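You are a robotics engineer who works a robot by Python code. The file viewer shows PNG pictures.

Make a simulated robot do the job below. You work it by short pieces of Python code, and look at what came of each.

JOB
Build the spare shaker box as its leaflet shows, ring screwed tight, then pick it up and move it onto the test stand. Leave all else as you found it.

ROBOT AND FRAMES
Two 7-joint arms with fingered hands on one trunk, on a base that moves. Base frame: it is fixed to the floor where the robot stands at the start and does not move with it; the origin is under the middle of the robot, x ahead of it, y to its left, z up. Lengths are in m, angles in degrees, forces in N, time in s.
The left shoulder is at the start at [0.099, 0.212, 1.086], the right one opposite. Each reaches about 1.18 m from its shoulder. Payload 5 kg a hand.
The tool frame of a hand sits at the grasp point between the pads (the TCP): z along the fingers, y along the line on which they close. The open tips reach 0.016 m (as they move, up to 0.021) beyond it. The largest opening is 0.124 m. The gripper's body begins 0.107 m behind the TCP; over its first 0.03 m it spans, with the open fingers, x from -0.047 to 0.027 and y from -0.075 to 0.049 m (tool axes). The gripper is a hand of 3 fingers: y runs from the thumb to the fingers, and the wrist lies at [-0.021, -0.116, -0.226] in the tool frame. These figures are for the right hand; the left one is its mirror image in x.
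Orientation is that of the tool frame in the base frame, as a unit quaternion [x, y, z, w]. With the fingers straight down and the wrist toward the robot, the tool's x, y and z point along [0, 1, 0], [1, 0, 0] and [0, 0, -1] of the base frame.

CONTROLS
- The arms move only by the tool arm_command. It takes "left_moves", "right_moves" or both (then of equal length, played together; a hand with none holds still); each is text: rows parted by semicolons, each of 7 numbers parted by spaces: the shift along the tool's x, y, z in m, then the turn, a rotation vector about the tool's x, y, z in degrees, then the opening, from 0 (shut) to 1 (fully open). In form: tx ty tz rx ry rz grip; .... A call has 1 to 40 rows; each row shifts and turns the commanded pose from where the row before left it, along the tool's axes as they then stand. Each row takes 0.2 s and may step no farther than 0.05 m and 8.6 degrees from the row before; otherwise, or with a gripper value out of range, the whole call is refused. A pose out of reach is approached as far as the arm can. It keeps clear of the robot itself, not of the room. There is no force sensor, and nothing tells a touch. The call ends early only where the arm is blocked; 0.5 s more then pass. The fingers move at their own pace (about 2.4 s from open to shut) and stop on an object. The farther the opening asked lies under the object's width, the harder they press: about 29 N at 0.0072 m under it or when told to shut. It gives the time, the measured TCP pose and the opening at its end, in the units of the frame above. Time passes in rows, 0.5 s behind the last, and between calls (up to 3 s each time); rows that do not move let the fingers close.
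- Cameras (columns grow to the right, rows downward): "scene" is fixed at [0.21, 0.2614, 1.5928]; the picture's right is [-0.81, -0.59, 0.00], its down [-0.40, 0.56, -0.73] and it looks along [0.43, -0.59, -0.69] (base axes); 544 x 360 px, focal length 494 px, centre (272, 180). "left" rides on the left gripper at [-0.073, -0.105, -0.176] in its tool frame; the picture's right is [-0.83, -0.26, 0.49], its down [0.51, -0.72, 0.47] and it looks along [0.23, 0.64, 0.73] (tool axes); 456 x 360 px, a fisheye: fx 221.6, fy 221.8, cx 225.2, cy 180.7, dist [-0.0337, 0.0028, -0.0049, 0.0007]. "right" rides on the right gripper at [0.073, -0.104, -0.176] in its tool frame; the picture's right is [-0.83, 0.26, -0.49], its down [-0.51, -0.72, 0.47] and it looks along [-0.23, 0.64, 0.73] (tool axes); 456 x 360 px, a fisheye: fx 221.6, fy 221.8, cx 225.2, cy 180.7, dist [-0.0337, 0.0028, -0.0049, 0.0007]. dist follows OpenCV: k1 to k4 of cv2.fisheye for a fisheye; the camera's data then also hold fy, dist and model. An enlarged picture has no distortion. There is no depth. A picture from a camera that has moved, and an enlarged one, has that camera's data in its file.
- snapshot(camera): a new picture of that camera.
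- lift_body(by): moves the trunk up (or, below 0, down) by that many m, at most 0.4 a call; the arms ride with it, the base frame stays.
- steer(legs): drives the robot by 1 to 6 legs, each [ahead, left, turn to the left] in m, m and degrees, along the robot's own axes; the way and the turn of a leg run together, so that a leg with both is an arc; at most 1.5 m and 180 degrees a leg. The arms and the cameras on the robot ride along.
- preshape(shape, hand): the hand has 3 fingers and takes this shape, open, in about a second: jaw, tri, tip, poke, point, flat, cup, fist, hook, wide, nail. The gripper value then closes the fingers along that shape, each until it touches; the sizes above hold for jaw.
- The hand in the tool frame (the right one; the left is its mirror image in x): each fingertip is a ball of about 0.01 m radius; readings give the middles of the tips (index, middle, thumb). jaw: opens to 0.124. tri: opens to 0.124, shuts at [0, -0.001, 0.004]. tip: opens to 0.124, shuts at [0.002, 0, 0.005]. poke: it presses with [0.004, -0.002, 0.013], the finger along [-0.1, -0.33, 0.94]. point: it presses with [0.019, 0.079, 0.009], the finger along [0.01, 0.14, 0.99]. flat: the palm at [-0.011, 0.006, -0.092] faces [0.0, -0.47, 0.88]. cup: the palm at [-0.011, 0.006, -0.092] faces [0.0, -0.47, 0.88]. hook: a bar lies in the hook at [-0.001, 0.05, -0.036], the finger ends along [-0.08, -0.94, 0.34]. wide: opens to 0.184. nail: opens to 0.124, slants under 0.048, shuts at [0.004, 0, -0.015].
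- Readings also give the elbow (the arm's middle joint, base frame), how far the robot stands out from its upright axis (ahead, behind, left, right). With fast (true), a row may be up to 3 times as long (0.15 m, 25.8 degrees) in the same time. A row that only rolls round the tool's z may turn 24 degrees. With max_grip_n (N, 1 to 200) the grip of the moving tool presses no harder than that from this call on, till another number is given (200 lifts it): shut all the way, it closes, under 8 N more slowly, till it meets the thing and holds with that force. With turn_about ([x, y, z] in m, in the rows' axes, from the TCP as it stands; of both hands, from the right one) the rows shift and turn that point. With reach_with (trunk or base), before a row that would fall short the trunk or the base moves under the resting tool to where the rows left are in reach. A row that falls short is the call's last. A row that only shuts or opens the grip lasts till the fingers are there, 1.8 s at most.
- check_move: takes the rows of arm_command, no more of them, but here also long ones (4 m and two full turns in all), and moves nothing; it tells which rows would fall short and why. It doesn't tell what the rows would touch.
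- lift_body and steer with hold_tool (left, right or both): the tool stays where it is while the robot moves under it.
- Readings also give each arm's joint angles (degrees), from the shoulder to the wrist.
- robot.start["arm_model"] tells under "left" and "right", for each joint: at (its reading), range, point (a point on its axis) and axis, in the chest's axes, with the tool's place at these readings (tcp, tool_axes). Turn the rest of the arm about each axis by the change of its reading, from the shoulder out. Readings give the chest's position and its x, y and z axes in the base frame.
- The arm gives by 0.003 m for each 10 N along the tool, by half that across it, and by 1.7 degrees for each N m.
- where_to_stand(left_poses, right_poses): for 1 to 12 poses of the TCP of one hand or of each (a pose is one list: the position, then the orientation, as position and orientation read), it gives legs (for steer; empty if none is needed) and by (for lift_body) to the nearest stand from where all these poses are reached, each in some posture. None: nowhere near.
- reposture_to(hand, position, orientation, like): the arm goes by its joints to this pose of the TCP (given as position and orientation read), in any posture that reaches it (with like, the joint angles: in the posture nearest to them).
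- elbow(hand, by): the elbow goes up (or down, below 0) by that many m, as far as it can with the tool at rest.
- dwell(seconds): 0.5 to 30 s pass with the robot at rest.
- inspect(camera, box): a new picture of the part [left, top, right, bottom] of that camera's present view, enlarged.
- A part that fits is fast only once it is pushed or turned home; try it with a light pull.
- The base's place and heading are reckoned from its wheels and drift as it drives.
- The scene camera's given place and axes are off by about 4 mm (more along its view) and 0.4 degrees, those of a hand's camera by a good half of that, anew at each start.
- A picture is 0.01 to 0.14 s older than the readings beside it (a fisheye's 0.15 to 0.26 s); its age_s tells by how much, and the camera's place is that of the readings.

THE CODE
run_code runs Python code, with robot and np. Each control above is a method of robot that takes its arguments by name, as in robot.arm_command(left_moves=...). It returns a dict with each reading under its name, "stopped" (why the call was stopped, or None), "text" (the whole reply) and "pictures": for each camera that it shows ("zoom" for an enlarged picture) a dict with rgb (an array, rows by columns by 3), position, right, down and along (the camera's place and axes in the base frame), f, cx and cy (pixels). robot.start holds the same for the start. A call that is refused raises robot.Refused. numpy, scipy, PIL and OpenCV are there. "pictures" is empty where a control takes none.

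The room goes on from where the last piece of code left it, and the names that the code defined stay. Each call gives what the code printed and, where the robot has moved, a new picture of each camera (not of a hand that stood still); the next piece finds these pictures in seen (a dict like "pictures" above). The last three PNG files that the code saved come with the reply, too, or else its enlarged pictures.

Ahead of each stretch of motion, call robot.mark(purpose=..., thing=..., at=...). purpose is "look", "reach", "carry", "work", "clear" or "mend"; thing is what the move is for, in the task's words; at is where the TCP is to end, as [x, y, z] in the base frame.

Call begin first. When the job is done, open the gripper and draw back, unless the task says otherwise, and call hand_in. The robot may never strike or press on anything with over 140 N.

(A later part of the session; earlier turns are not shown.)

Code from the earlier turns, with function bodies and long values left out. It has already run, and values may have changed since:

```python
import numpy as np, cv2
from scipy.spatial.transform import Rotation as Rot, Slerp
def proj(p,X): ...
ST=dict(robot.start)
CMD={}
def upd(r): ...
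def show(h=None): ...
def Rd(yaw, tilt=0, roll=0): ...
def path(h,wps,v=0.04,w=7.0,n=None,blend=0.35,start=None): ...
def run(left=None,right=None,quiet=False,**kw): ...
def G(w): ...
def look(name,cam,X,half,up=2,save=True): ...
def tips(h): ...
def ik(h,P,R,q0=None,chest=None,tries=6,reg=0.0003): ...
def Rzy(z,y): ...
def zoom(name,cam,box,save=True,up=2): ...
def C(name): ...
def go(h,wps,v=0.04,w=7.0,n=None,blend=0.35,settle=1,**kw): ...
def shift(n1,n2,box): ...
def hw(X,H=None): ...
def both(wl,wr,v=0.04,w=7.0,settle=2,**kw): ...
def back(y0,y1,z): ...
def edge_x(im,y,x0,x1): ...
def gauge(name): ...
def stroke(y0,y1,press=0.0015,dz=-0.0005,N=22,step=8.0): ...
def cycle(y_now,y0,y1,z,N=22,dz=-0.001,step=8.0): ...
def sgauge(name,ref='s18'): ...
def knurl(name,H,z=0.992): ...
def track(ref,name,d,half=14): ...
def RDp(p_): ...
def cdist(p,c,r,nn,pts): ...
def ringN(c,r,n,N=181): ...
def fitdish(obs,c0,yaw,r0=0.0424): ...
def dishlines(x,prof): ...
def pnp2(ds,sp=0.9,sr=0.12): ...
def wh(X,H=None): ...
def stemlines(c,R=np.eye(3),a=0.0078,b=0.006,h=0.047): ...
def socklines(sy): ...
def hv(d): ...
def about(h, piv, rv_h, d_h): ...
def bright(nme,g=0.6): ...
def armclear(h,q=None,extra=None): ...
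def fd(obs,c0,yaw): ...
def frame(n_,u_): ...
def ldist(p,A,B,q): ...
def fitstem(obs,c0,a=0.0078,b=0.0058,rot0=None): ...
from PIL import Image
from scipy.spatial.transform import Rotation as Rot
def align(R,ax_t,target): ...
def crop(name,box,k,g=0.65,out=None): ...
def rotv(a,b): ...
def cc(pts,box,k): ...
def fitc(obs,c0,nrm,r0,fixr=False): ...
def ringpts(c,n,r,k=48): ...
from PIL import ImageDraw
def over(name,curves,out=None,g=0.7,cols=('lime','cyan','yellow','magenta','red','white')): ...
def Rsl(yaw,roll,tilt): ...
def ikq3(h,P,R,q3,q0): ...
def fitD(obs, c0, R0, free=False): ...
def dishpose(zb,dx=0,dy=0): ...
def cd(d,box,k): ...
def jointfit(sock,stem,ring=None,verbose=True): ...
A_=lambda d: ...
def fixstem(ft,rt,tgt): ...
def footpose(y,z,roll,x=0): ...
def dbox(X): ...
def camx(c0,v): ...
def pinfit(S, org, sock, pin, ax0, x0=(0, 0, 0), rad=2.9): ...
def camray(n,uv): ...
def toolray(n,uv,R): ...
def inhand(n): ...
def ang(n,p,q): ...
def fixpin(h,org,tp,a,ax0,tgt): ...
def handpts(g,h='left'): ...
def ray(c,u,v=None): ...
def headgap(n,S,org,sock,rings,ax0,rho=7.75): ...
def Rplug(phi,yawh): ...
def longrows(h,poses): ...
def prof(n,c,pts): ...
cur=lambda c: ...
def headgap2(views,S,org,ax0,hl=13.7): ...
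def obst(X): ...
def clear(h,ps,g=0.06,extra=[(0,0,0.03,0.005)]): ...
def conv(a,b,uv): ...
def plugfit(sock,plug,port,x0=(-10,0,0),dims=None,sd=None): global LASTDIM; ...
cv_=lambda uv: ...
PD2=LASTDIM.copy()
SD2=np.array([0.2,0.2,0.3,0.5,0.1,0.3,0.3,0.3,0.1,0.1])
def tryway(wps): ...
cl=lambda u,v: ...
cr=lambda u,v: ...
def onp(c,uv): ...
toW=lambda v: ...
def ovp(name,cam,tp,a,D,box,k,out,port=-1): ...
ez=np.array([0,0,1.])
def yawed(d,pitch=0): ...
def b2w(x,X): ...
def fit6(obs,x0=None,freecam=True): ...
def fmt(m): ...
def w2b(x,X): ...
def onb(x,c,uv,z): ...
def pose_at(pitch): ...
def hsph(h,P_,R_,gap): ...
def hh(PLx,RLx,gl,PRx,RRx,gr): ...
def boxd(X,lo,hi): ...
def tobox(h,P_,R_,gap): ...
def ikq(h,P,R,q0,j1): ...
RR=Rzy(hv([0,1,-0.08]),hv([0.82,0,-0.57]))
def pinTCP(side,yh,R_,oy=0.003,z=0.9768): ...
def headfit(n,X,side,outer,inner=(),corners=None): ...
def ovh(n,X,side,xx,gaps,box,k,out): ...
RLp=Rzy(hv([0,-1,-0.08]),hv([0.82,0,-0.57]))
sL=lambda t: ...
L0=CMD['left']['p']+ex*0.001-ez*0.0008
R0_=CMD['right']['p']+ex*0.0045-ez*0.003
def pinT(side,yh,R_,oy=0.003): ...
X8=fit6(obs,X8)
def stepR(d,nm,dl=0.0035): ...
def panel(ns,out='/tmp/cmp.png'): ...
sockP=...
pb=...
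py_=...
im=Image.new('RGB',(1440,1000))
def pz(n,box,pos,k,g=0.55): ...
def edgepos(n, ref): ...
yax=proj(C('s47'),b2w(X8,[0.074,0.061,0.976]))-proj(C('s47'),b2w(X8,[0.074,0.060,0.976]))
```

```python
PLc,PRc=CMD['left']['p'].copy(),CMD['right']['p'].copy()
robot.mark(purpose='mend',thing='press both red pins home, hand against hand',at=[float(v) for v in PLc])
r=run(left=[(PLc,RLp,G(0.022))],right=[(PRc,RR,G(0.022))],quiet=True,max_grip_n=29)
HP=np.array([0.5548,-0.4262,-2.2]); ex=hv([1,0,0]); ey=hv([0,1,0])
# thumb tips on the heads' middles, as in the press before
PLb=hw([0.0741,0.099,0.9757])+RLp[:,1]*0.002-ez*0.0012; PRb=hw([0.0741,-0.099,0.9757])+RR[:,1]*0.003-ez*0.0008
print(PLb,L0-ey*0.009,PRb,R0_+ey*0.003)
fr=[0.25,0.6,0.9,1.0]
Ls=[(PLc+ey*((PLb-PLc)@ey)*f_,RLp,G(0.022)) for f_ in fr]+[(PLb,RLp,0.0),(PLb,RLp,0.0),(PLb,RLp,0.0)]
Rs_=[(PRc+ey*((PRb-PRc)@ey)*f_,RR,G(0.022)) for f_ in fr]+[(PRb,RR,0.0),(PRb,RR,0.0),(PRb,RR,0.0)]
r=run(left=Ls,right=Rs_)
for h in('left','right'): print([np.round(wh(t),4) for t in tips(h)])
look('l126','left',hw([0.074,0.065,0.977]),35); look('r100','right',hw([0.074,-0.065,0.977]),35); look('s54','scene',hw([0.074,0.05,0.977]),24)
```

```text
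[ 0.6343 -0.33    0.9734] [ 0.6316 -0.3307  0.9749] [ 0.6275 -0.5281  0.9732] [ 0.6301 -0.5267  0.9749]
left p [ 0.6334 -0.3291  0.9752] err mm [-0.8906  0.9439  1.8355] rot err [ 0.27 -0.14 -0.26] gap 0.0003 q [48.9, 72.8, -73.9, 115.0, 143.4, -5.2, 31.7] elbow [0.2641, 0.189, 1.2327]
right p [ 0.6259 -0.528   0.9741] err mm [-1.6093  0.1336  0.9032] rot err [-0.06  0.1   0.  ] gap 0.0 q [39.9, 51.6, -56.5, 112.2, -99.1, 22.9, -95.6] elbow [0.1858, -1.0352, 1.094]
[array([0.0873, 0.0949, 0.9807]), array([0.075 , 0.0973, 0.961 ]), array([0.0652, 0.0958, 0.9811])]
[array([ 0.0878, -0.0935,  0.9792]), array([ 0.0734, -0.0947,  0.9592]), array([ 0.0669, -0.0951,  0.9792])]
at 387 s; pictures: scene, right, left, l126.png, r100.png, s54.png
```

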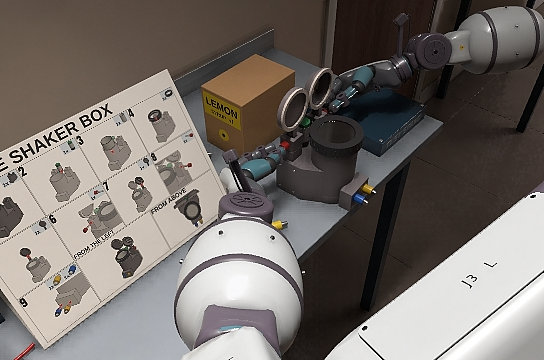

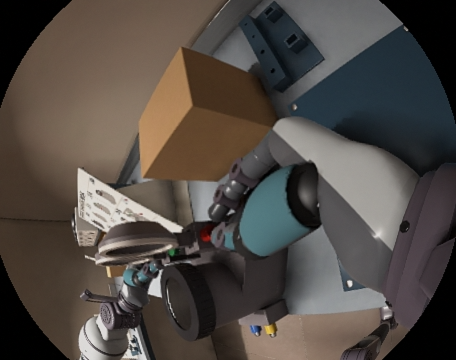

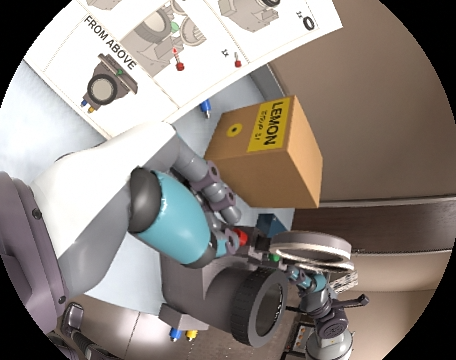

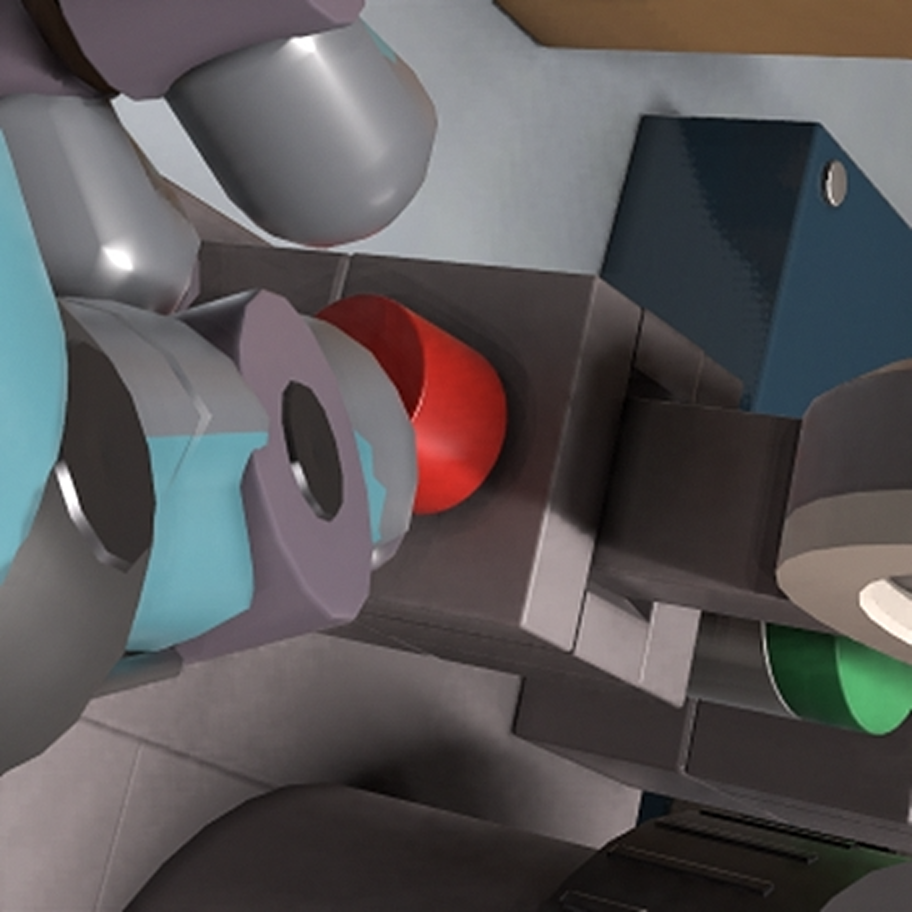

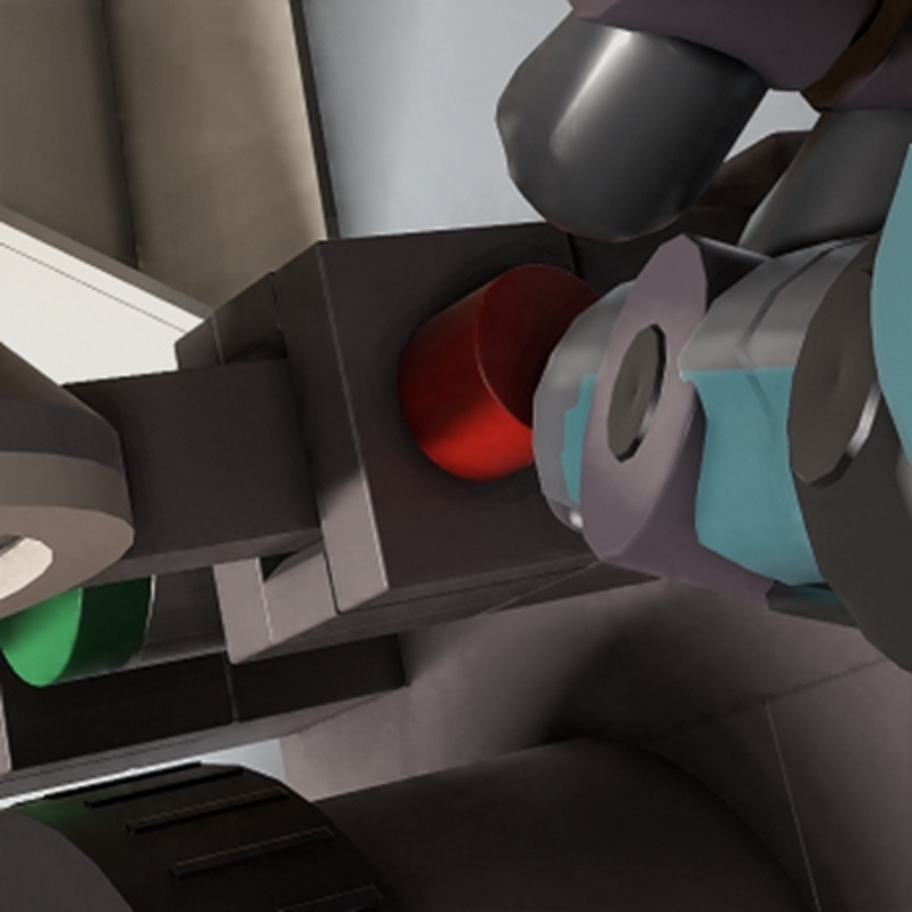

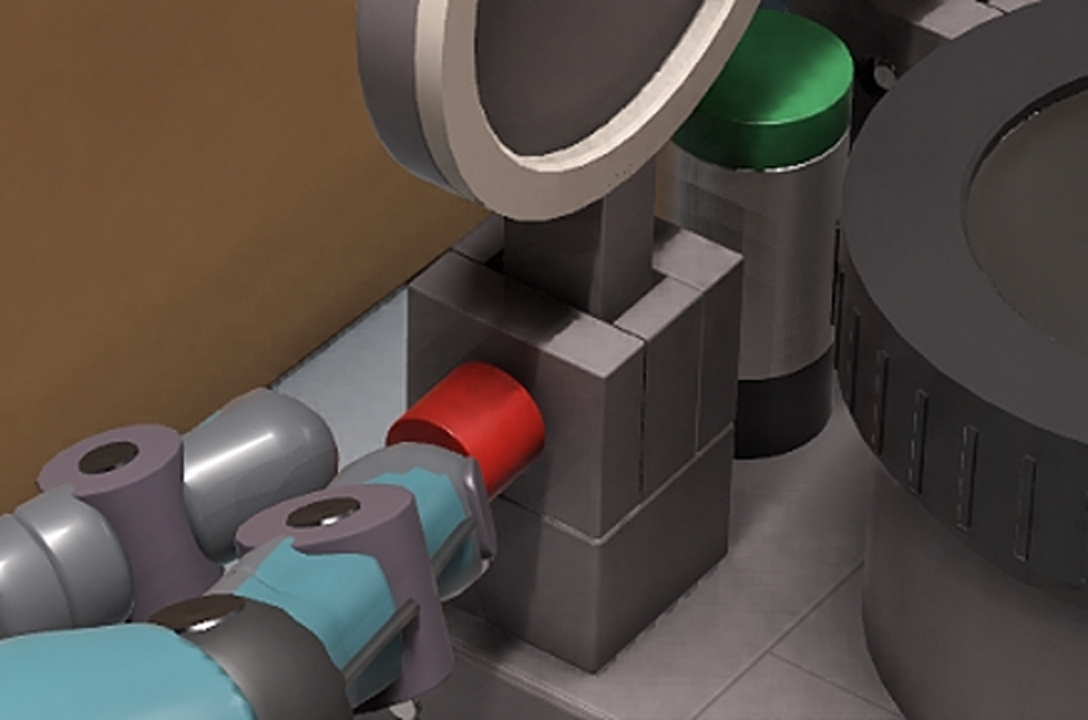

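```python
PRb2=PRb+ex*0.0022
ds=[0.0,0.003,0.006,0.0085,0.0105,0.0125,0.0145,0.0165,0.017,0.017]
r=run(left=[(PLb-ey*d,RLp,0.0) for d in ds],right=[(PRb2+ey*d,RR,0.0) for d in ds])
for h in('left','right'): print([np.round(wh(t),4) for t in tips(h)])
look('l127','left',hw([0.074,0.065,0.977]),35); look('r101','right',hw([0.074,-0.065,0.977]),35); look('s55','scene',hw([0.074,0.05,0.977]),24)
```

```text
left p [ 0.6342 -0.3402  0.9741] err mm [0.562  6.8314 0.7355] rot err [ 0.33 -0.1  -0.22] gap 0.0003 q [52.2, 72.0, -77.6, 115.2, 142.1, -3.5, 33.5] elbow [0.2712, 0.1858, 1.2327]
right p [ 0.6286 -0.5179  0.9728] err mm [-1.7603 -6.6694 -0.3968] rot err [-0.27 -0.04  0.08] gap 0.0 q [40.1, 50.3, -56.5, 111.9, -101.9, 23.4, -93.1] elbow [0.1924, -1.0307, 1.0893]
[array([0.0869, 0.0838, 0.9823]), array([0.0697, 0.0871, 0.9613]), array([0.0723, 0.0881, 0.9764])]
[array([ 0.0889, -0.0832,  0.9776]), array([ 0.0685, -0.0882,  0.9599]), array([ 0.0762, -0.088 ,  0.9739])]
at 389 s; pictures: scene, right, left, l127.png, r101.png, s55.png
```

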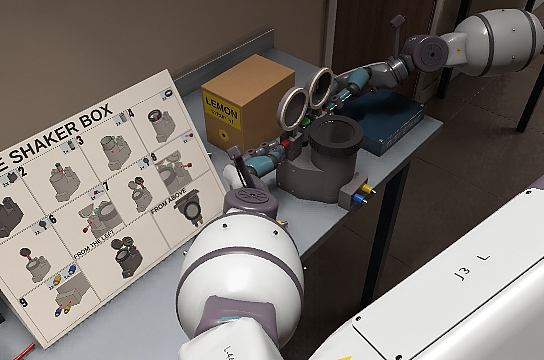

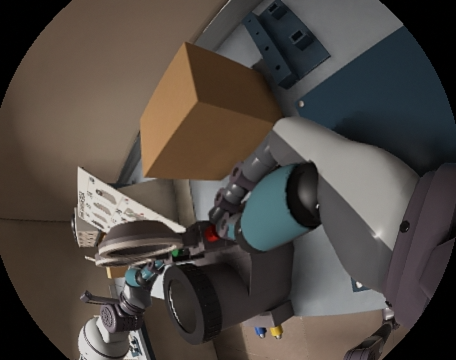

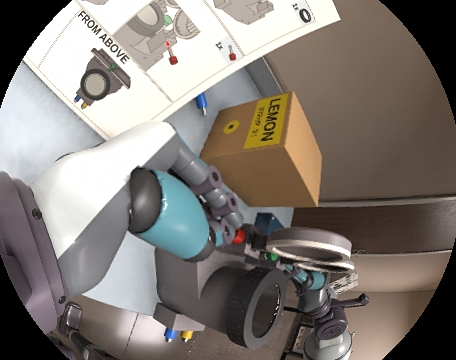

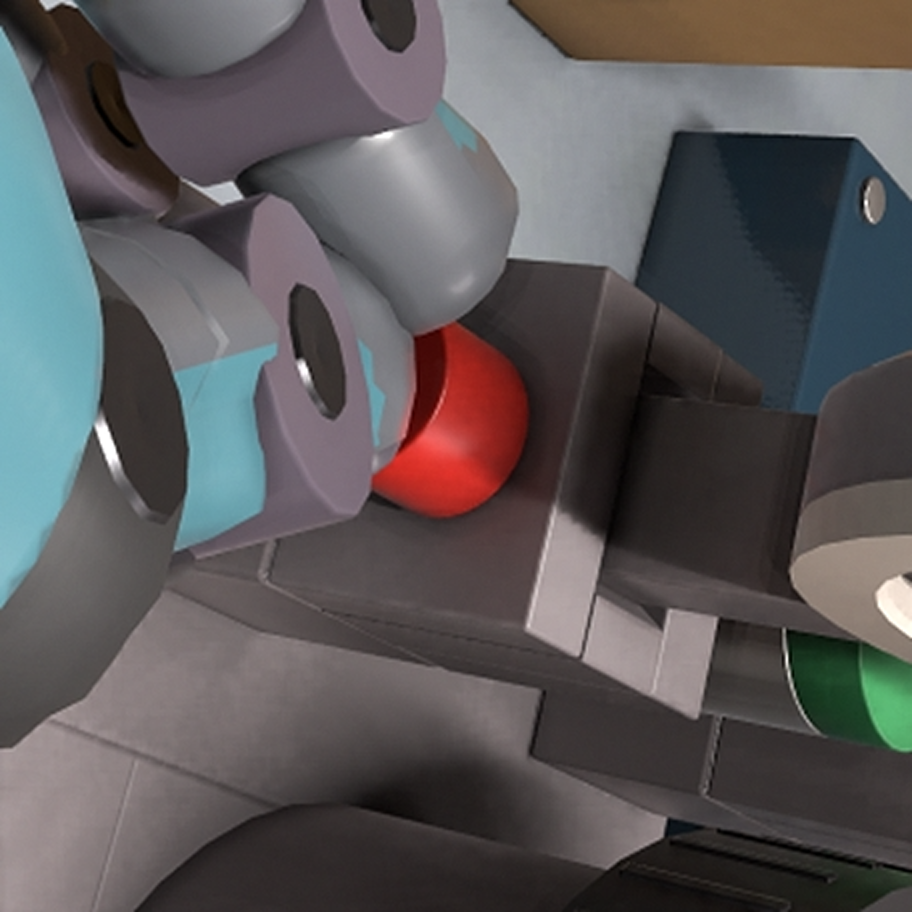

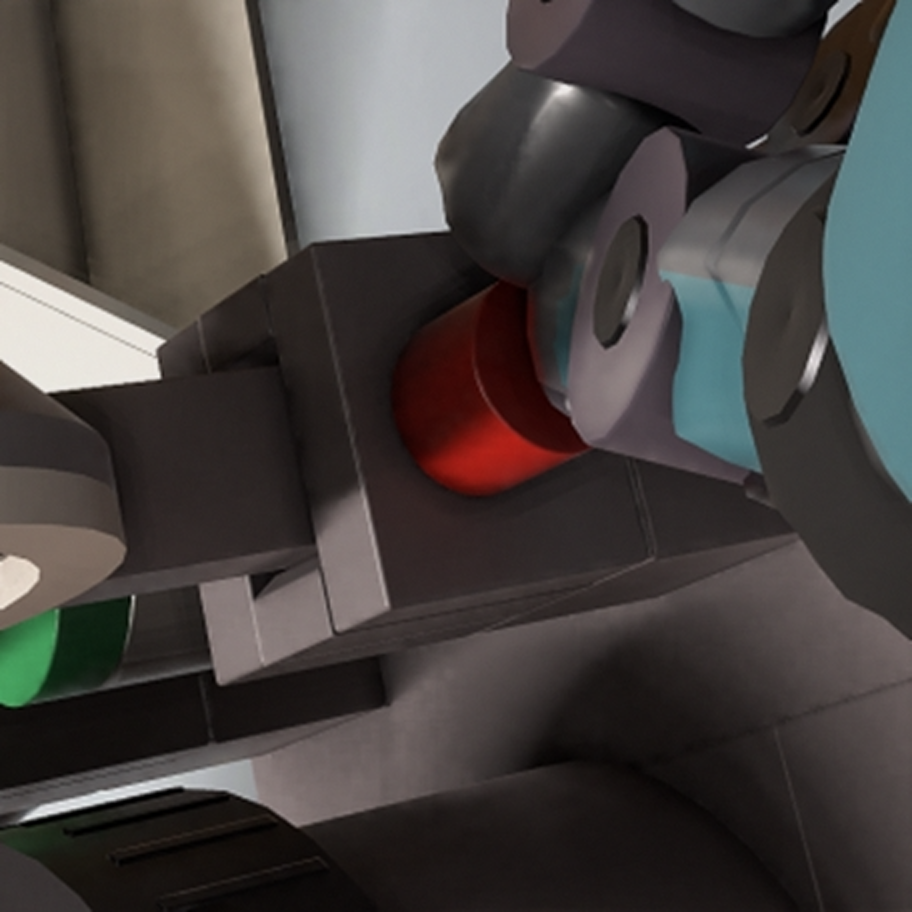

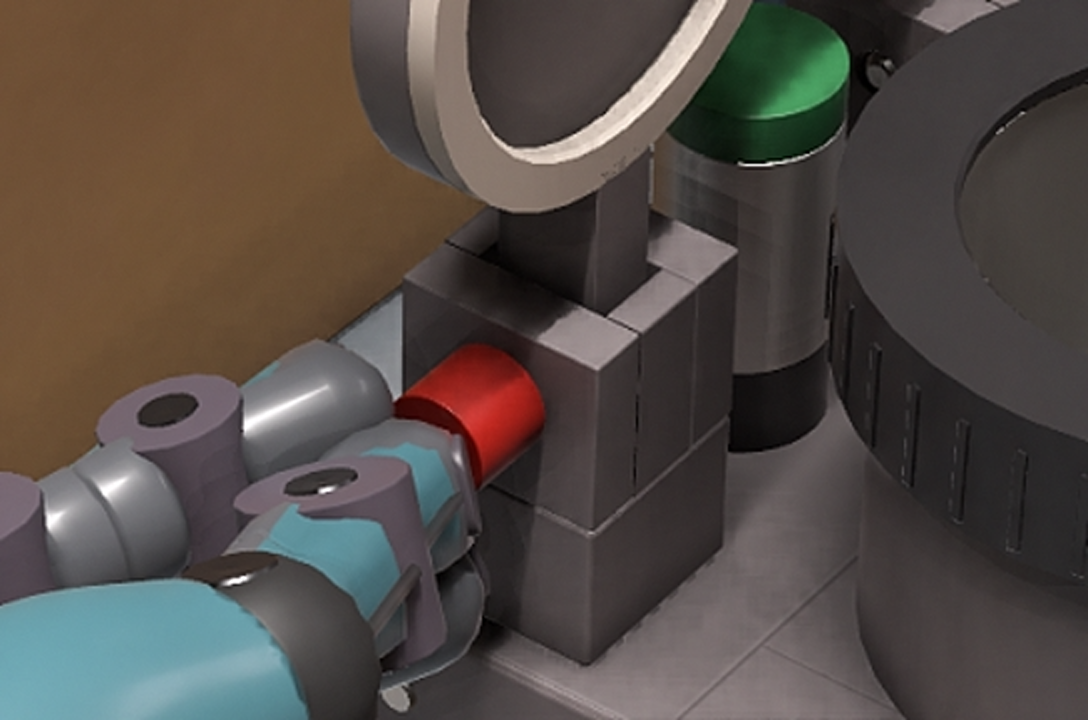

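```python
HP=np.array([0.555,-0.4268,-2.2]); ex=hv([1,0,0]); ey=hv([0,1,0])
RRg=Rd(90+HP[2]); print(np.round(RRg,3))
slR=Slerp([0,1],Rot.from_matrix([RR,RRg])); sR=lambda t: slR([t]).as_matrix()[0]
PRr=PRb2-ey*0.030; PLr=PLb+ey*0.030
stR=dict(p=PRr,R=RR,g=0.0)
PRh=hw([0.0,0.0,1.052])
wr=[(hw([0.055,-0.16,0.99]),sR(0.08),0.05),(hw([0.0,-0.175,1.025]),sR(0.45),G(0.04)),(hw([-0.03,-0.11,1.06]),sR(0.85),G(0.09)),(hw([-0.01,-0.02,1.062]),RRg,1.0),(PRh,RRg,1.0)]
psR=path('right',wr,v=0.035,w=8,start=stR)
PS=np.array([0.607,-0.688,1.03])
fut=[(hw([0,0,0.993]),RRg),(hw([0,0,1.06]),RRg),([0.56,-0.56,1.06],RRg),(PS+[0,0,0.03],Rd(84)),(PS,Rd(84))]
print(len(psR),robot.check_move(right_moves=longrows('right',[(PRr,RR)]+[(p_[0],p_[1]) for p_ in psR]+[(np.array(a_),b_) for a_,b_ in fut]))['text'][:200])
for i,p_ in enumerate(psR): print(i,np.round(wh(p_[0]),3),round(p_[2],2),min(tobox('right',p_[0],p_[1],p_[2]*0.124).items(),key=lambda kv:kv[1]),end=' | ')
al=np.radians(20); RLt=Rzy(hv([np.sin(al),-np.cos(al),0]),[0,0,-1])
PLt=hw([-0.0825,0.017,0.8792])-RLt@np.array([-0.002,0,0.005])
PLth=PLt-RLt[:,2]*0.035
stL=dict(p=PLr,R=RLp,g=1.0)
slT=Slerp([0,1],Rot.from_matrix([RLp,RLt])); sT=lambda t: slT([t]).as_matrix()[0]
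wl=[(hw([-0.07,0.135,0.965]),sT(0.6),G(0.05)),(PLt-RLt[:,2]*0.08+[0,0,0.015],RLt,G(0.028)),(PLth,RLt,G(0.028))]
psL=path('left',wl,v=0.035,w=8,start=stL)
print(len(psL),robot.check_move(left_moves=longrows('left',[(PLr,RLp)]+[(p_[0],p_[1]) for p_ in psL]+[(PLt,RLt),(PLt-ex*0.01,RLt)]))['text'][:200])
for i,p_ in enumerate(psL+[(PLt,RLt,G(0.028))]): print(i,np.round(wh(p_[0]),3),round(p_[2],2),min(tobox('left',p_[0],p_[1],max(p_[2],psL[max(0,i-4)][2])*0.124).items(),key=lambda kv:kv[1]),clear('left',[p_],g=max(p_[2],psL[max(0,i-4)][2]))['table'][0],end=' | ')
```

```text
[[-0.999  0.038  0.   ]
 [ 0.038  0.999  0.   ]
 [ 0.     0.    -1.   ]]
20 right hand would fall short: row 12, 13, 14, 15, 16, 17, 18, 19, 20, 21, 22, 23, 24, 25, 26 (row 12: joint 7 at its end (1 is at the shoulder); short by 0.01 m and 7.0 degrees; another posture of the 
0 [ 0.071 -0.139  0.979] 0.02 ('dish', 0.0564) | 1 [ 0.057 -0.156  0.988] 0.05 ('dish', 0.0648) | 2 [ 0.048 -0.162  0.995] 0.09 ('dish', 0.0655) | 3 [ 0.039 -0.164  1.   ] 0.13 ('dish', 0.0637) | 4 [ 0.031 -0.167  1.005] 0.17 ('dish', 0.0625) | 5 [ 0.022 -0.169  1.011] 0.21 ('dish', 0.0623) | 6 [ 0.014 -0.171  1.016] 0.25 ('dish', 0.0626) | 7 [ 0.007 -0.17   1.021] 0.3 ('dish', 0.0604) | 8 [ 0.    -0.167  1.027] 0.34 ('dish', 0.0551) | 9 [-0.005 -0.161  1.032] 0.4 ('dish', 0.0491) | 10 [-0.01  -0.153  1.037] 0.46 ('dish', 0.0407) | 11 [-0.014 -0.144  1.042] 0.51 ('dish', 0.0306) | 12 [-0.018 -0.135  1.047] 0.57 ('dish', 0.025) | 13 [-0.023 -0.126  1.052] 0.63 ('dish', 0.0276) | 14 [-0.027 -0.116  1.056] 0.69 ('dish', 0.0359) | 15 [-0.027 -0.098  1.06 ] 0.76 ('dish', 0.0426) | 16 [-0.02  -0.067  1.061] 0.86 ('ring', 0.0444) | 17 [-0.013 -0.033  1.062] 0.96 ('ring', 0.044) | 18 [-0.005 -0.01   1.057] 1.0 ('ring', 0.0393) | 19 [0.    0.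    1.052] 1.0 ('ring', 0.0378) | 11 every row is in reach
left fingertips at the last pose, as now bent (base frame): [[0.473, -0.401, 0.876], [0.447, -0.408, 0.878], [0.46, -0.402, 0.884]]
0 [0.062 0.13  0.973] 0.94 ('body', 0.0549) 0.057 | 1 [0.036 0.131 0.971] 0.84 ('body', 0.0543) 0.05 | 2 [0.005 0.132 0.969] 0.71 ('body', 0.0551) 0.043 | 3 [-0.025  0.133  0.968] 0.59 ('body', 0.058) 0.036 | 4 [-0.054  0.133  0.964] 0.46 ('body', 0.0662) 0.029 | 5 [-0.076  0.127  0.952] 0.37 ('ring', 0.0733) 0.026 | 6 [-0.091  0.116  0.931] 0.32 ('plugs', 0.0671) 0.018 | 7 [-0.105  0.104  0.908] 0.26 ('plugs', 0.0546) 0.023 | 8 [-0.109  0.086  0.891] 0.23 ('plugs', 0.0389) 0.027 | 9 [-0.102  0.064  0.883] 0.23 ('plugs', 0.0165) 0.018 | 10 [-0.098  0.054  0.879] 0.23 ('plugs', 0.0063) 0.013 | 11 [-0.086  0.021  0.879] 0.23 ('plugs', -0.0105) -0.001 |
at 389 s; pictures: scene
```

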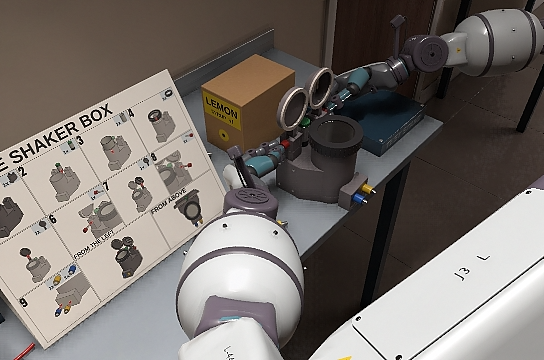

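```python
PRw=np.array([0.61,-0.93,1.0]); RRw=RR
wr=[(PRb2-ey*0.06+ez*0.005,RR,0.0),(PRw,RRw,G(0.03))]
stR=dict(p=PRb2+ey*0.005,R=RR,g=0.0)
psR=path('right',wr,v=0.04,w=8,start=stR)
print(len(psR),robot.check_move(right_moves=longrows('right',[(p_[0],p_[1]) for p_ in psR]))['text'][:200])
print(clear('right',psR[1:],g=0.24)); print(ik('right',PRw,RRw,tries=1))
```

```text
12 every row is in reach
right fingertips at the last pose, as now bent (base frame): [[0.622, -0.925, 1.005], [0.602, -0.929, 0.987], [0.609, -0.929, 1.001]]
{'stand': (np.float64(0.039), 0), 'table': (np.float64(0.08), 0), 'box': (np.float64(0.073), 0), 'tube': (np.float64(0.08), 0), 'lfing': (np.float64(0.038), 0), 'pin': (np.float64(0.021), 0)}
(array([  15.5036,   49.6507,    2.7979,   85.2083,  -67.5883,   72.0379, -140.8265]), np.float64(8.507961740185037e-06), np.float64(0.026596773002749395), array([ 0.0728, -1.0331,  1.0596]))
at 389 s; pictures: scene
```

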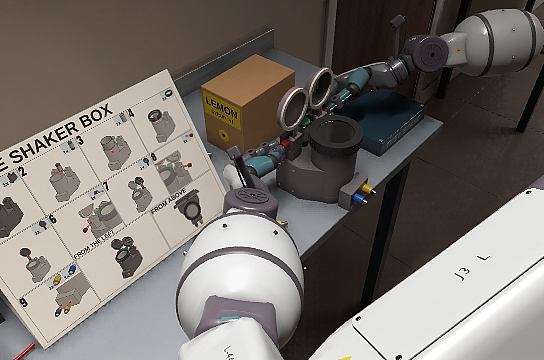

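```python
robot.mark(purpose='clear',thing='red pins',at=[float(v) for v in PLr])
ds=[0.015,0.013,0.011,0.009,0.006,0.0,-0.012,-0.025,-0.030]
r=run(left=[(PLb-ey*d,RLp,0.0) for d in ds],right=[(PRb2+ey*d,RR,0.0) for d in ds])
robot.mark(purpose='reach',thing='blue plug, to try it with a light pull',at=[float(v) for v in PLt])
r=upd(robot.preshape(shape='tip',hand='left')); CMD['left']['g']=1.0
print(ST['left_fingertips'],ST['left_position'],ST['left_orientation']); show('left')
look('l128','left',hw([0.074,0.065,0.977]),32); look('r102','right',hw([0.074,-0.065,0.977]),32); look('s56','scene',hw([0.074,0.05,0.977]),24)
```

```text
left p [ 0.6351 -0.2992  0.9741] err mm [-0.3422  0.866   0.7355] rot err [ 0.19 -0.14 -0.11] gap 0.0003 q [38.5, 74.0, -62.1, 113.5, 142.6, -9.7, 31.1] elbow [0.2361, 0.1959, 1.2304]
right p [ 0.6268 -0.5588  0.9732] err mm [-1.7561 -0.604   0.0032] rot err [-0.28  0.14  0.25] gap 0.0 q [39.1, 54.0, -55.1, 111.1, -90.1, 23.1, -104.1] elbow [0.1742, -1.05, 1.1058]
[[-0.0029, 0.0646, 0.0054], [0.0127, -0.0068, -0.0543], [0.001, -0.0684, 0.0028]] [0.6348, -0.2992, 0.9742] [0.346, 0.649, -0.601, 0.311]
left p [ 0.6348 -0.2992  0.9742] err mm [-0.6422  0.866   0.8355] rot err [ 0.19 -0.14 -0.11] gap 0.114 q [38.5, 74.0, -62.1, 113.5, 142.7, -9.7, 31.1] elbow [0.2361, 0.1959, 1.2304]
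at 394 s; pictures: scene, right, left, l128.png, r102.png, s56.png
```

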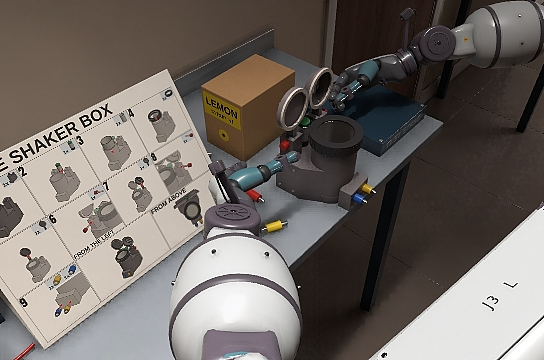

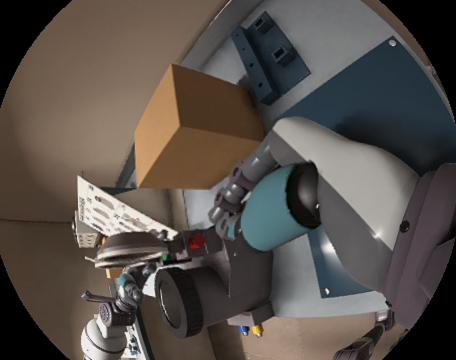

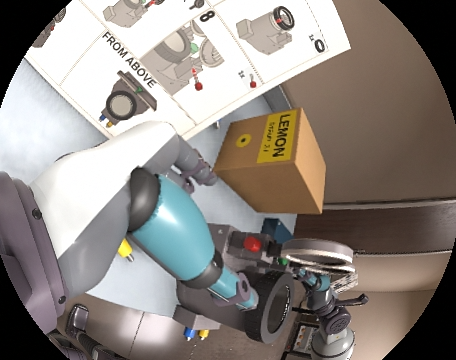

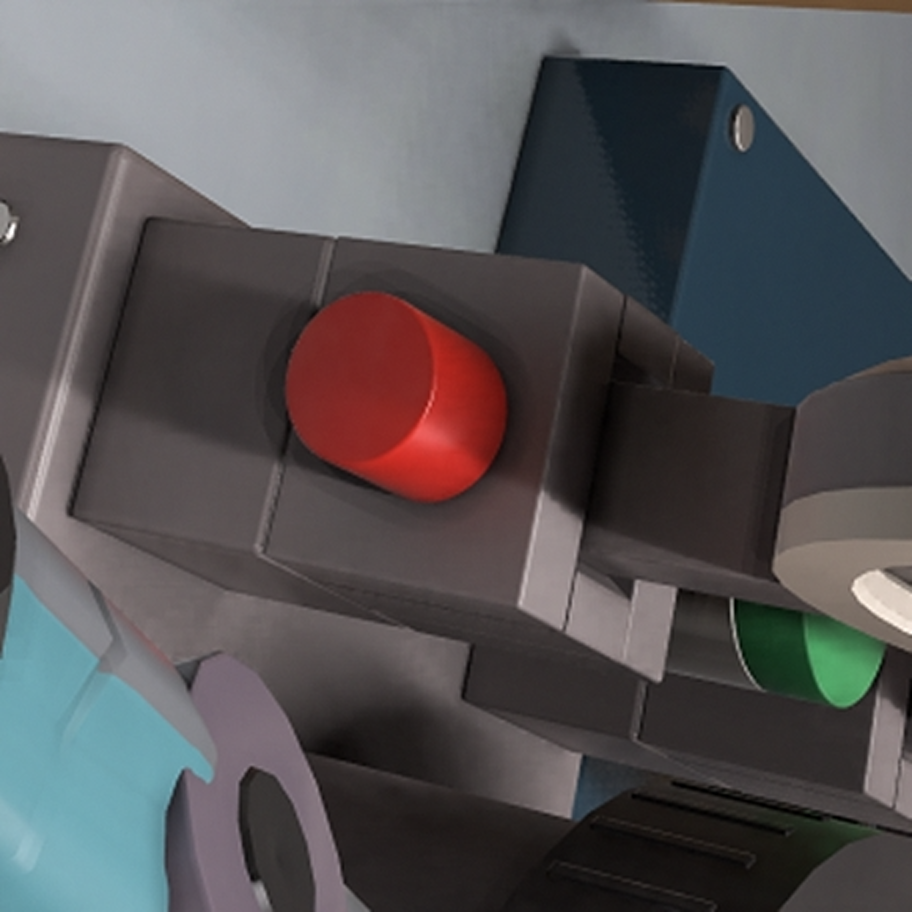

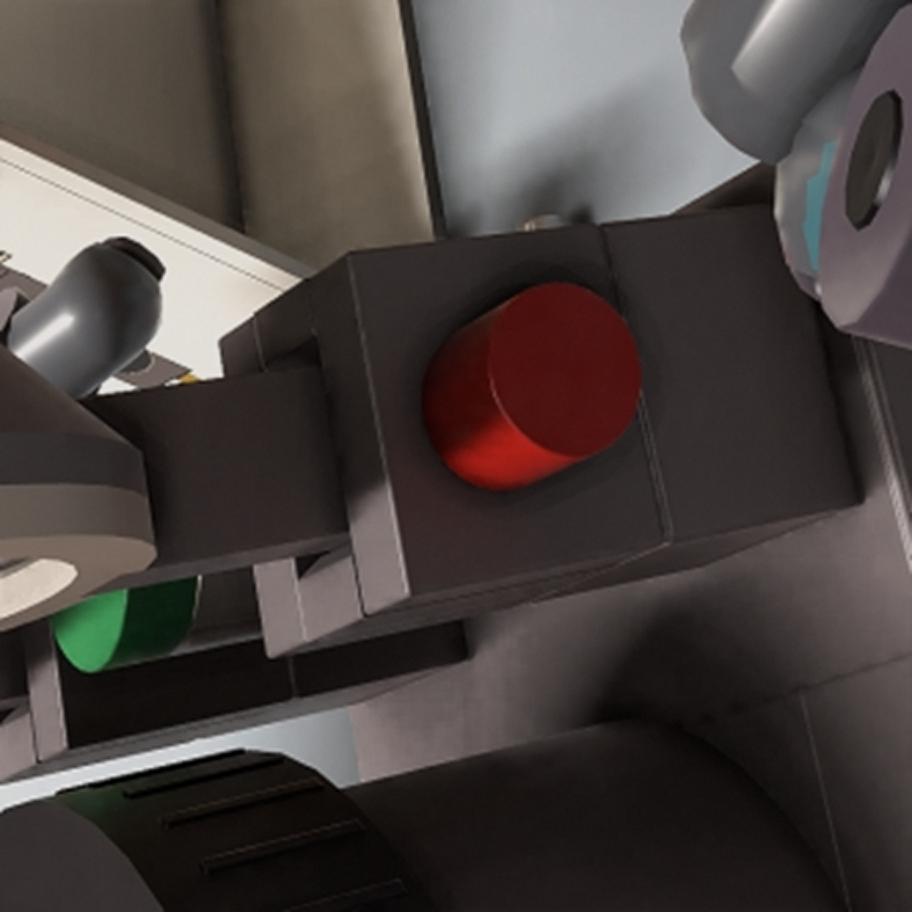

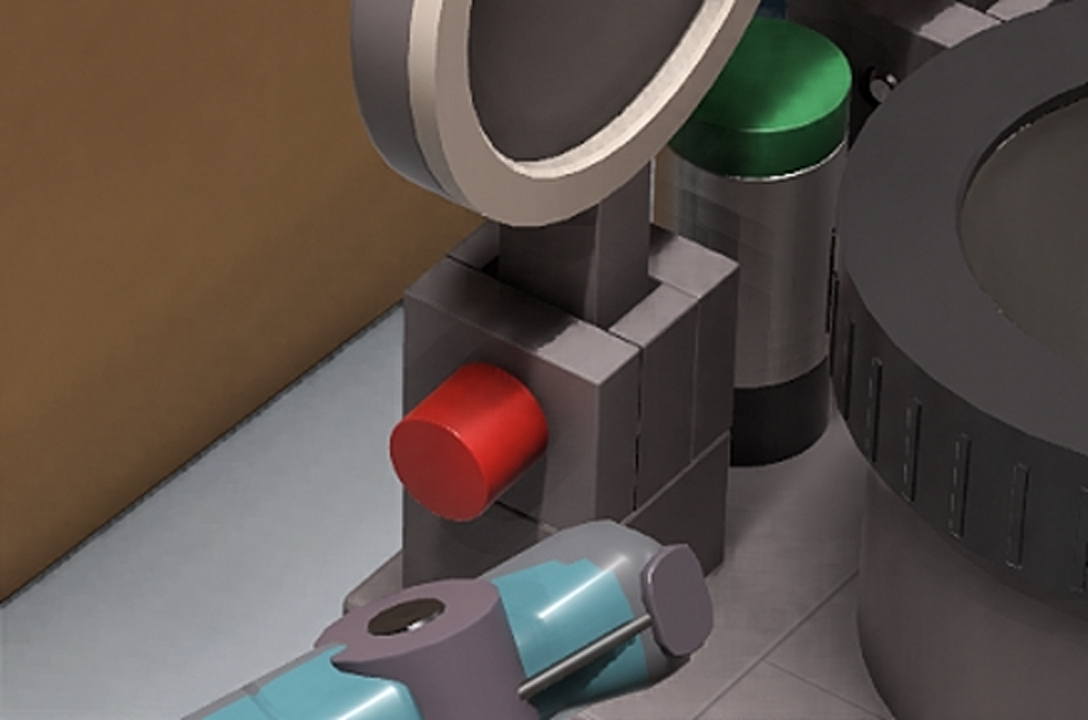

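```python
wl=[(hw([-0.075,0.14,0.98]),sT(0.6),G(0.04)),(PLt-RLt[:,2]*0.085+[0,0,0.018],RLt,G(0.028)),(PLth,RLt,G(0.028))]
wr=[(PRw,RRw,G(0.03))]
r=both(wl,wr,v=0.032,w=8,settle=3,max_grip_n=4)
print(ST['left_fingertips'],[np.round(wh(t),4) for t in tips('left')])
look('l129','left',hw([-0.08,0.025,0.879]),45); look('s57','scene',hw([-0.08,0.025,0.879]),28); look('r103','right',hw([0.02,-0.12,0.93]),70)
```

```text
left p [ 0.4583 -0.3659  0.8804] err mm [-0.7813  3.2718  1.2   ] rot err [ 0.48  0.08 -0.23] gap 0.0278 q [36.3, 73.9, -79.0, 128.4, 47.1, -11.1, 173.6] elbow [0.2238, 0.1942, 1.2202]
right p [ 0.6087 -0.9293  0.9999] err mm [-1.3  0.7 -0.1] rot err [-0.06  0.1   0.  ] gap 0.0301 q [22.0, 67.6, -24.8, 85.2, -41.7, 55.8, -153.7] elbow [0.0736, -1.1027, 1.1798]
[[-0.002, 0.0236, 0.005], [0.013, -0.0049, -0.0568], [-0.0002, -0.0262, 0.0036]] [array([-0.0954,  0.0533,  0.8568]), array([-0.1304,  0.1062,  0.8858]), array([-0.0975,  0.0536,  0.9066])]
at 400 s; pictures: scene, right, left, l129.png, s57.png, r103.png
```

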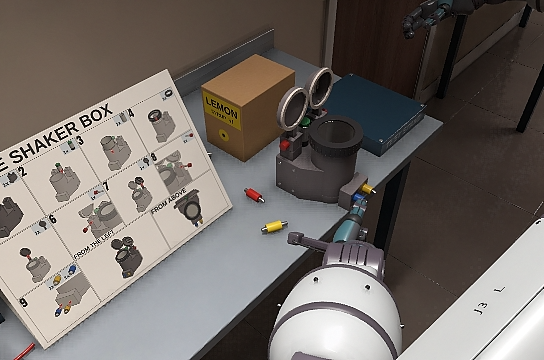

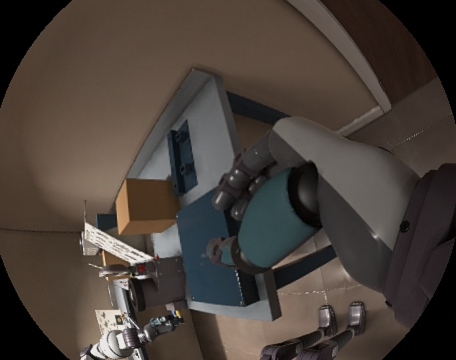

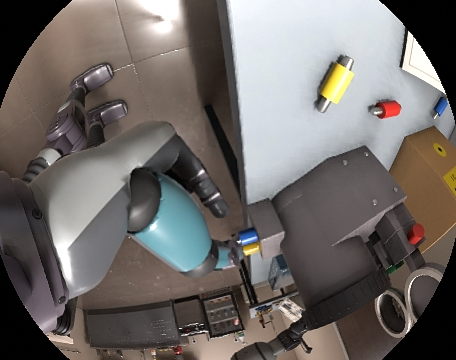

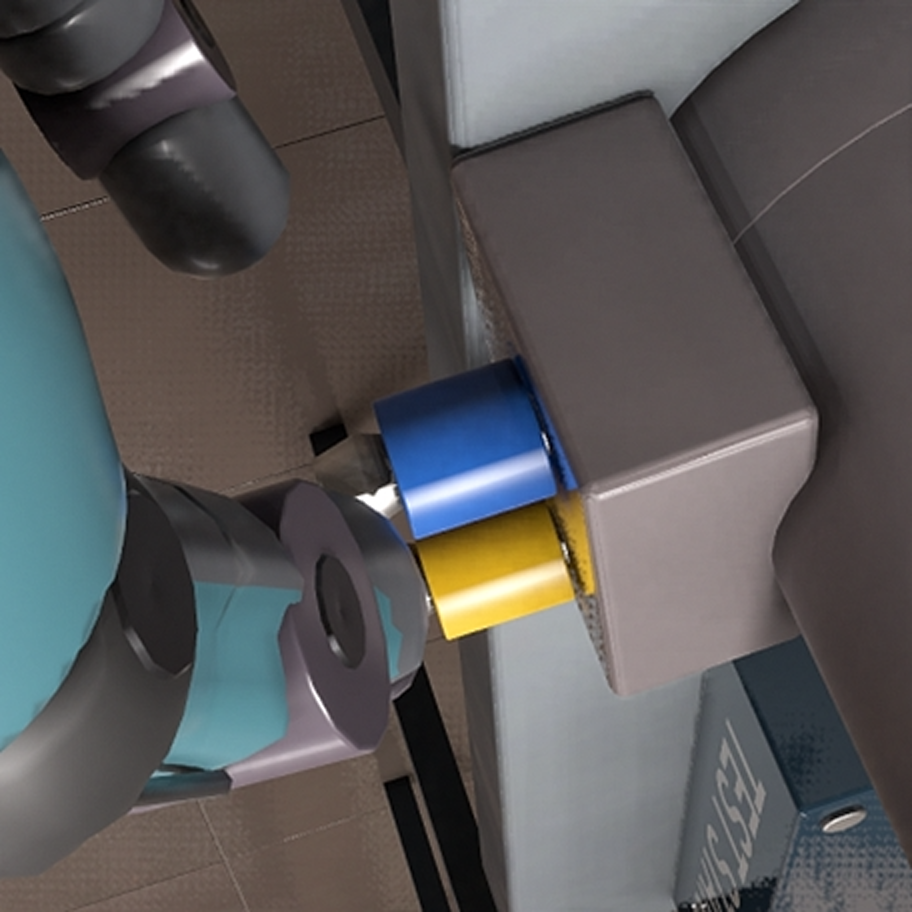

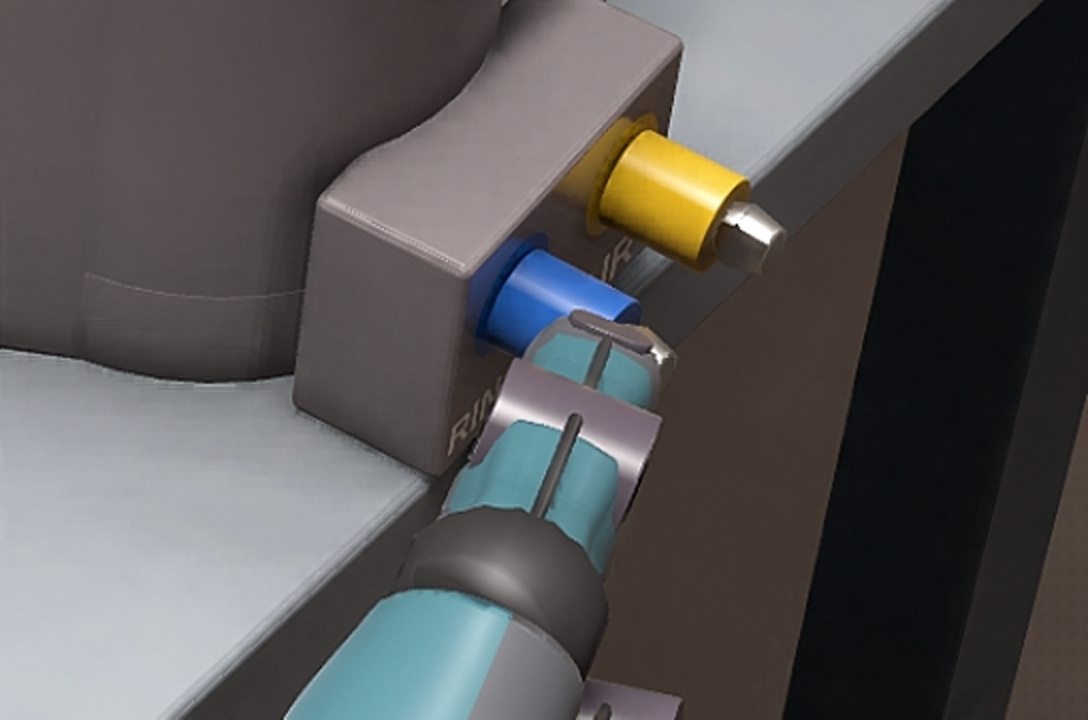

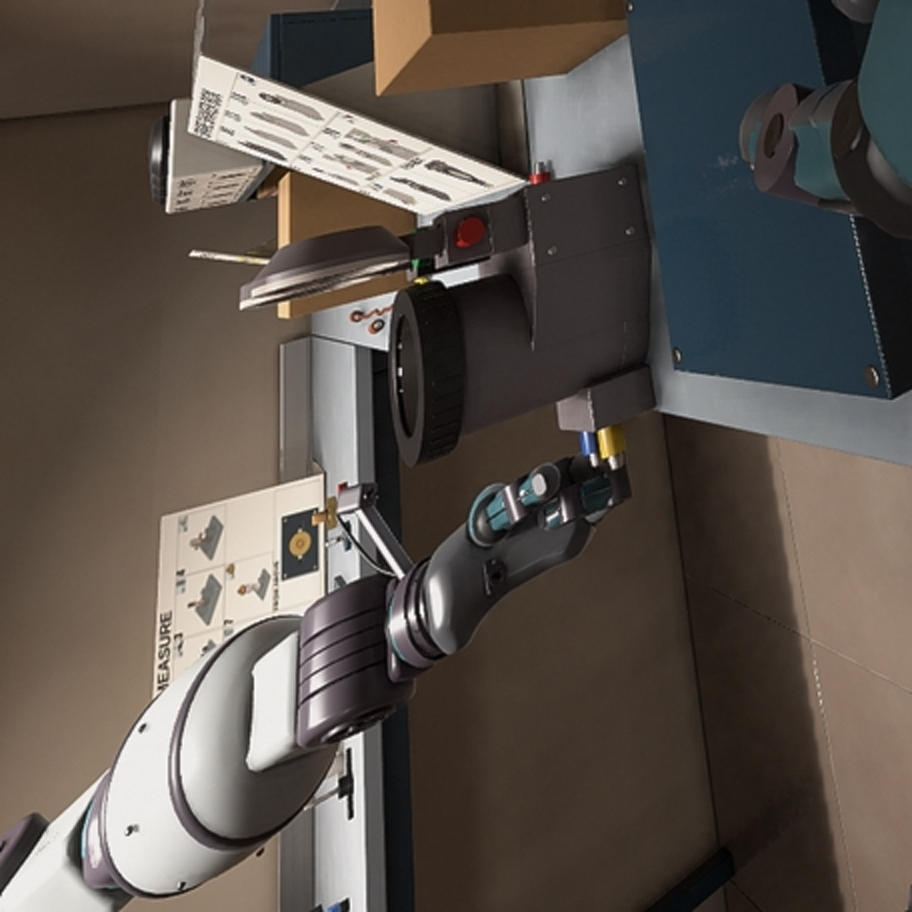

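```python
obs={'l129':{'bot+':(453,163),'top+':(587,493),'top-':(618,695),'back+':(817,413),'bb+':(654,92)},
's57':{'top+':(467,272),'top-':(683,43),'back+':(318,203),'bot+':(435,478),'bb+':(293,405)},
'r103':{'sc1r':(545,198),'sc2r':(551,251),'sc3r':(622,182),'sc4r':(630,231)}}
X9=fit6(obs,X8)
tg=b2w(X9,[-0.0820,0.017,0.8792]); tl=tips('left'); mid=(tl[0]+tl[2])/2
print(tg-mid, RLt.T@(tg-mid))
PLt2=CMD['left']['p']+(tg-mid)+np.array([0,0.002,0]); print(PLt2-PLt)
RLg=Rd(-90+HP[2])
seq=[(PLt2,RLt),(PLt2-ex*0.006,RLt),(PLt2-RLt[:,2]*0.04,RLt)]
slG=Slerp([0,1],Rot.from_matrix([RLt,RLg])); sG=lambda t: slG([t]).as_matrix()[0]
print(np.degrees(Rot.from_matrix(RLt.T@RLg).magnitude()))
seq+=[(hw([-0.12,0.10,0.96]),sG(0.25)),(hw([-0.10,0.08,1.04]),sG(0.6)),(hw([-0.05,0.04,1.07]),sG(0.9)),(hw([0,0,1.055]),RLg),(hw([0,0,0.993]),RLg),(hw([0,0,1.06]),RLg),(PS+[0,0,0.03],Rd(-96)),(PS,Rd(-96))]
print(robot.check_move(left_moves=longrows('left',seq))['text'][:400])
```

```text
pose [ 556.2 -423.   855.    -0.1    0.1   -2.4] res [-0.1 -0.   0.1 -0.1  0.1 -0.1  0.2 -0.5  0.5 -0.   0.1  0.1 -0.3  0.4 -0.4  0.1  0.1 -0.1 -0.2 -0.1 -0.   0.1 -0.6  0.2 -0.3  0.   0.6 -0.2 -0.3 -0.1  0.6
  0.1 -0.   0.2  0.   0.2 -0.1  0.1 -0.2  0.2  0.4 -0.2 -0.  -0.3 -0.2  0.3]
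[ 0.0143 -0.0328  0.0016] [-0.0036 -0.0016  0.0356]
[0.0036 0.0025 0.0016]
165.89395573943364
left hand would fall short: row 4, 5, 6, 7, 8, 9, 10, 11 (row 4: joint 4, 7 at its end (1 is at the shoulder); short by 0.008 m and 3.0 degrees; another posture of the arm reaches the last pose; with reach_with the robot looks for a place from which the rows are in reach)
left fingertips at the last pose, as now bent (base frame): [[0.601, -0.711, 1.025], [0.619, -0.685, 1.087], [0.609, -0.662, 1.
at 400 s; pictures: scene
```

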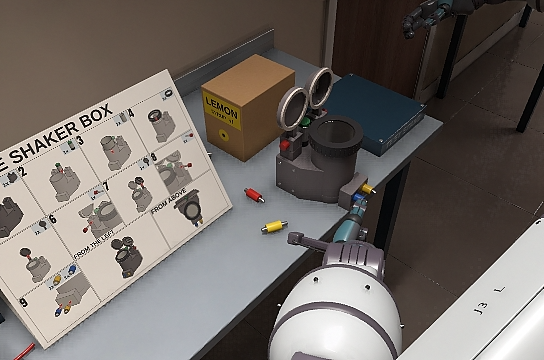

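```python
tg=hw([-0.0818,0.0182,0.8797]); PLt2=CMD['left']['p']+(tg-mid)+np.array([0,0.0015,0])
print(PLt2-PLt, robot.check_move(left_moves=longrows('left',[(PLt2,RLt),(PLt2-ex*0.007,RLt)]))['text'][:100])
robot.mark(purpose='reach',thing='blue plug, to try it with a light pull',at=[float(v) for v in PLt2])
r=go('left',[(PLt2,RLt,G(0.026))],v=0.009,settle=2)
print([np.round(wh(t),4) for t in tips('left')])
look('l130','left',hw([-0.08,0.02,0.879]),36); look('s58','scene',hw([-0.08,0.025,0.879]),28); look('r104','right',hw([-0.08,0.0,0.885]),22)
```

```text
[ 0.0026 -0.001  -0.002 ] every row is in reach
left fingertips at the last pose, as now bent (base frame): [[0.468, -0.406, 0
left p [ 0.4715 -0.4012  0.8784] err mm [-0.8921  2.2668  1.1653] rot err [ 0.31  0.13 -0.31] gap 0.0261 q [25.1, 67.6, -64.3, 127.7, 50.5, -18.8, 168.4] elbow [0.2139, 0.1781, 1.1677]
[array([-0.0801,  0.0181,  0.8553]), array([-0.1158,  0.0714,  0.8836]), array([-0.0826,  0.0182,  0.9022])]
at 401 s; pictures: scene, left, l130.png, s58.png, r104.png
```

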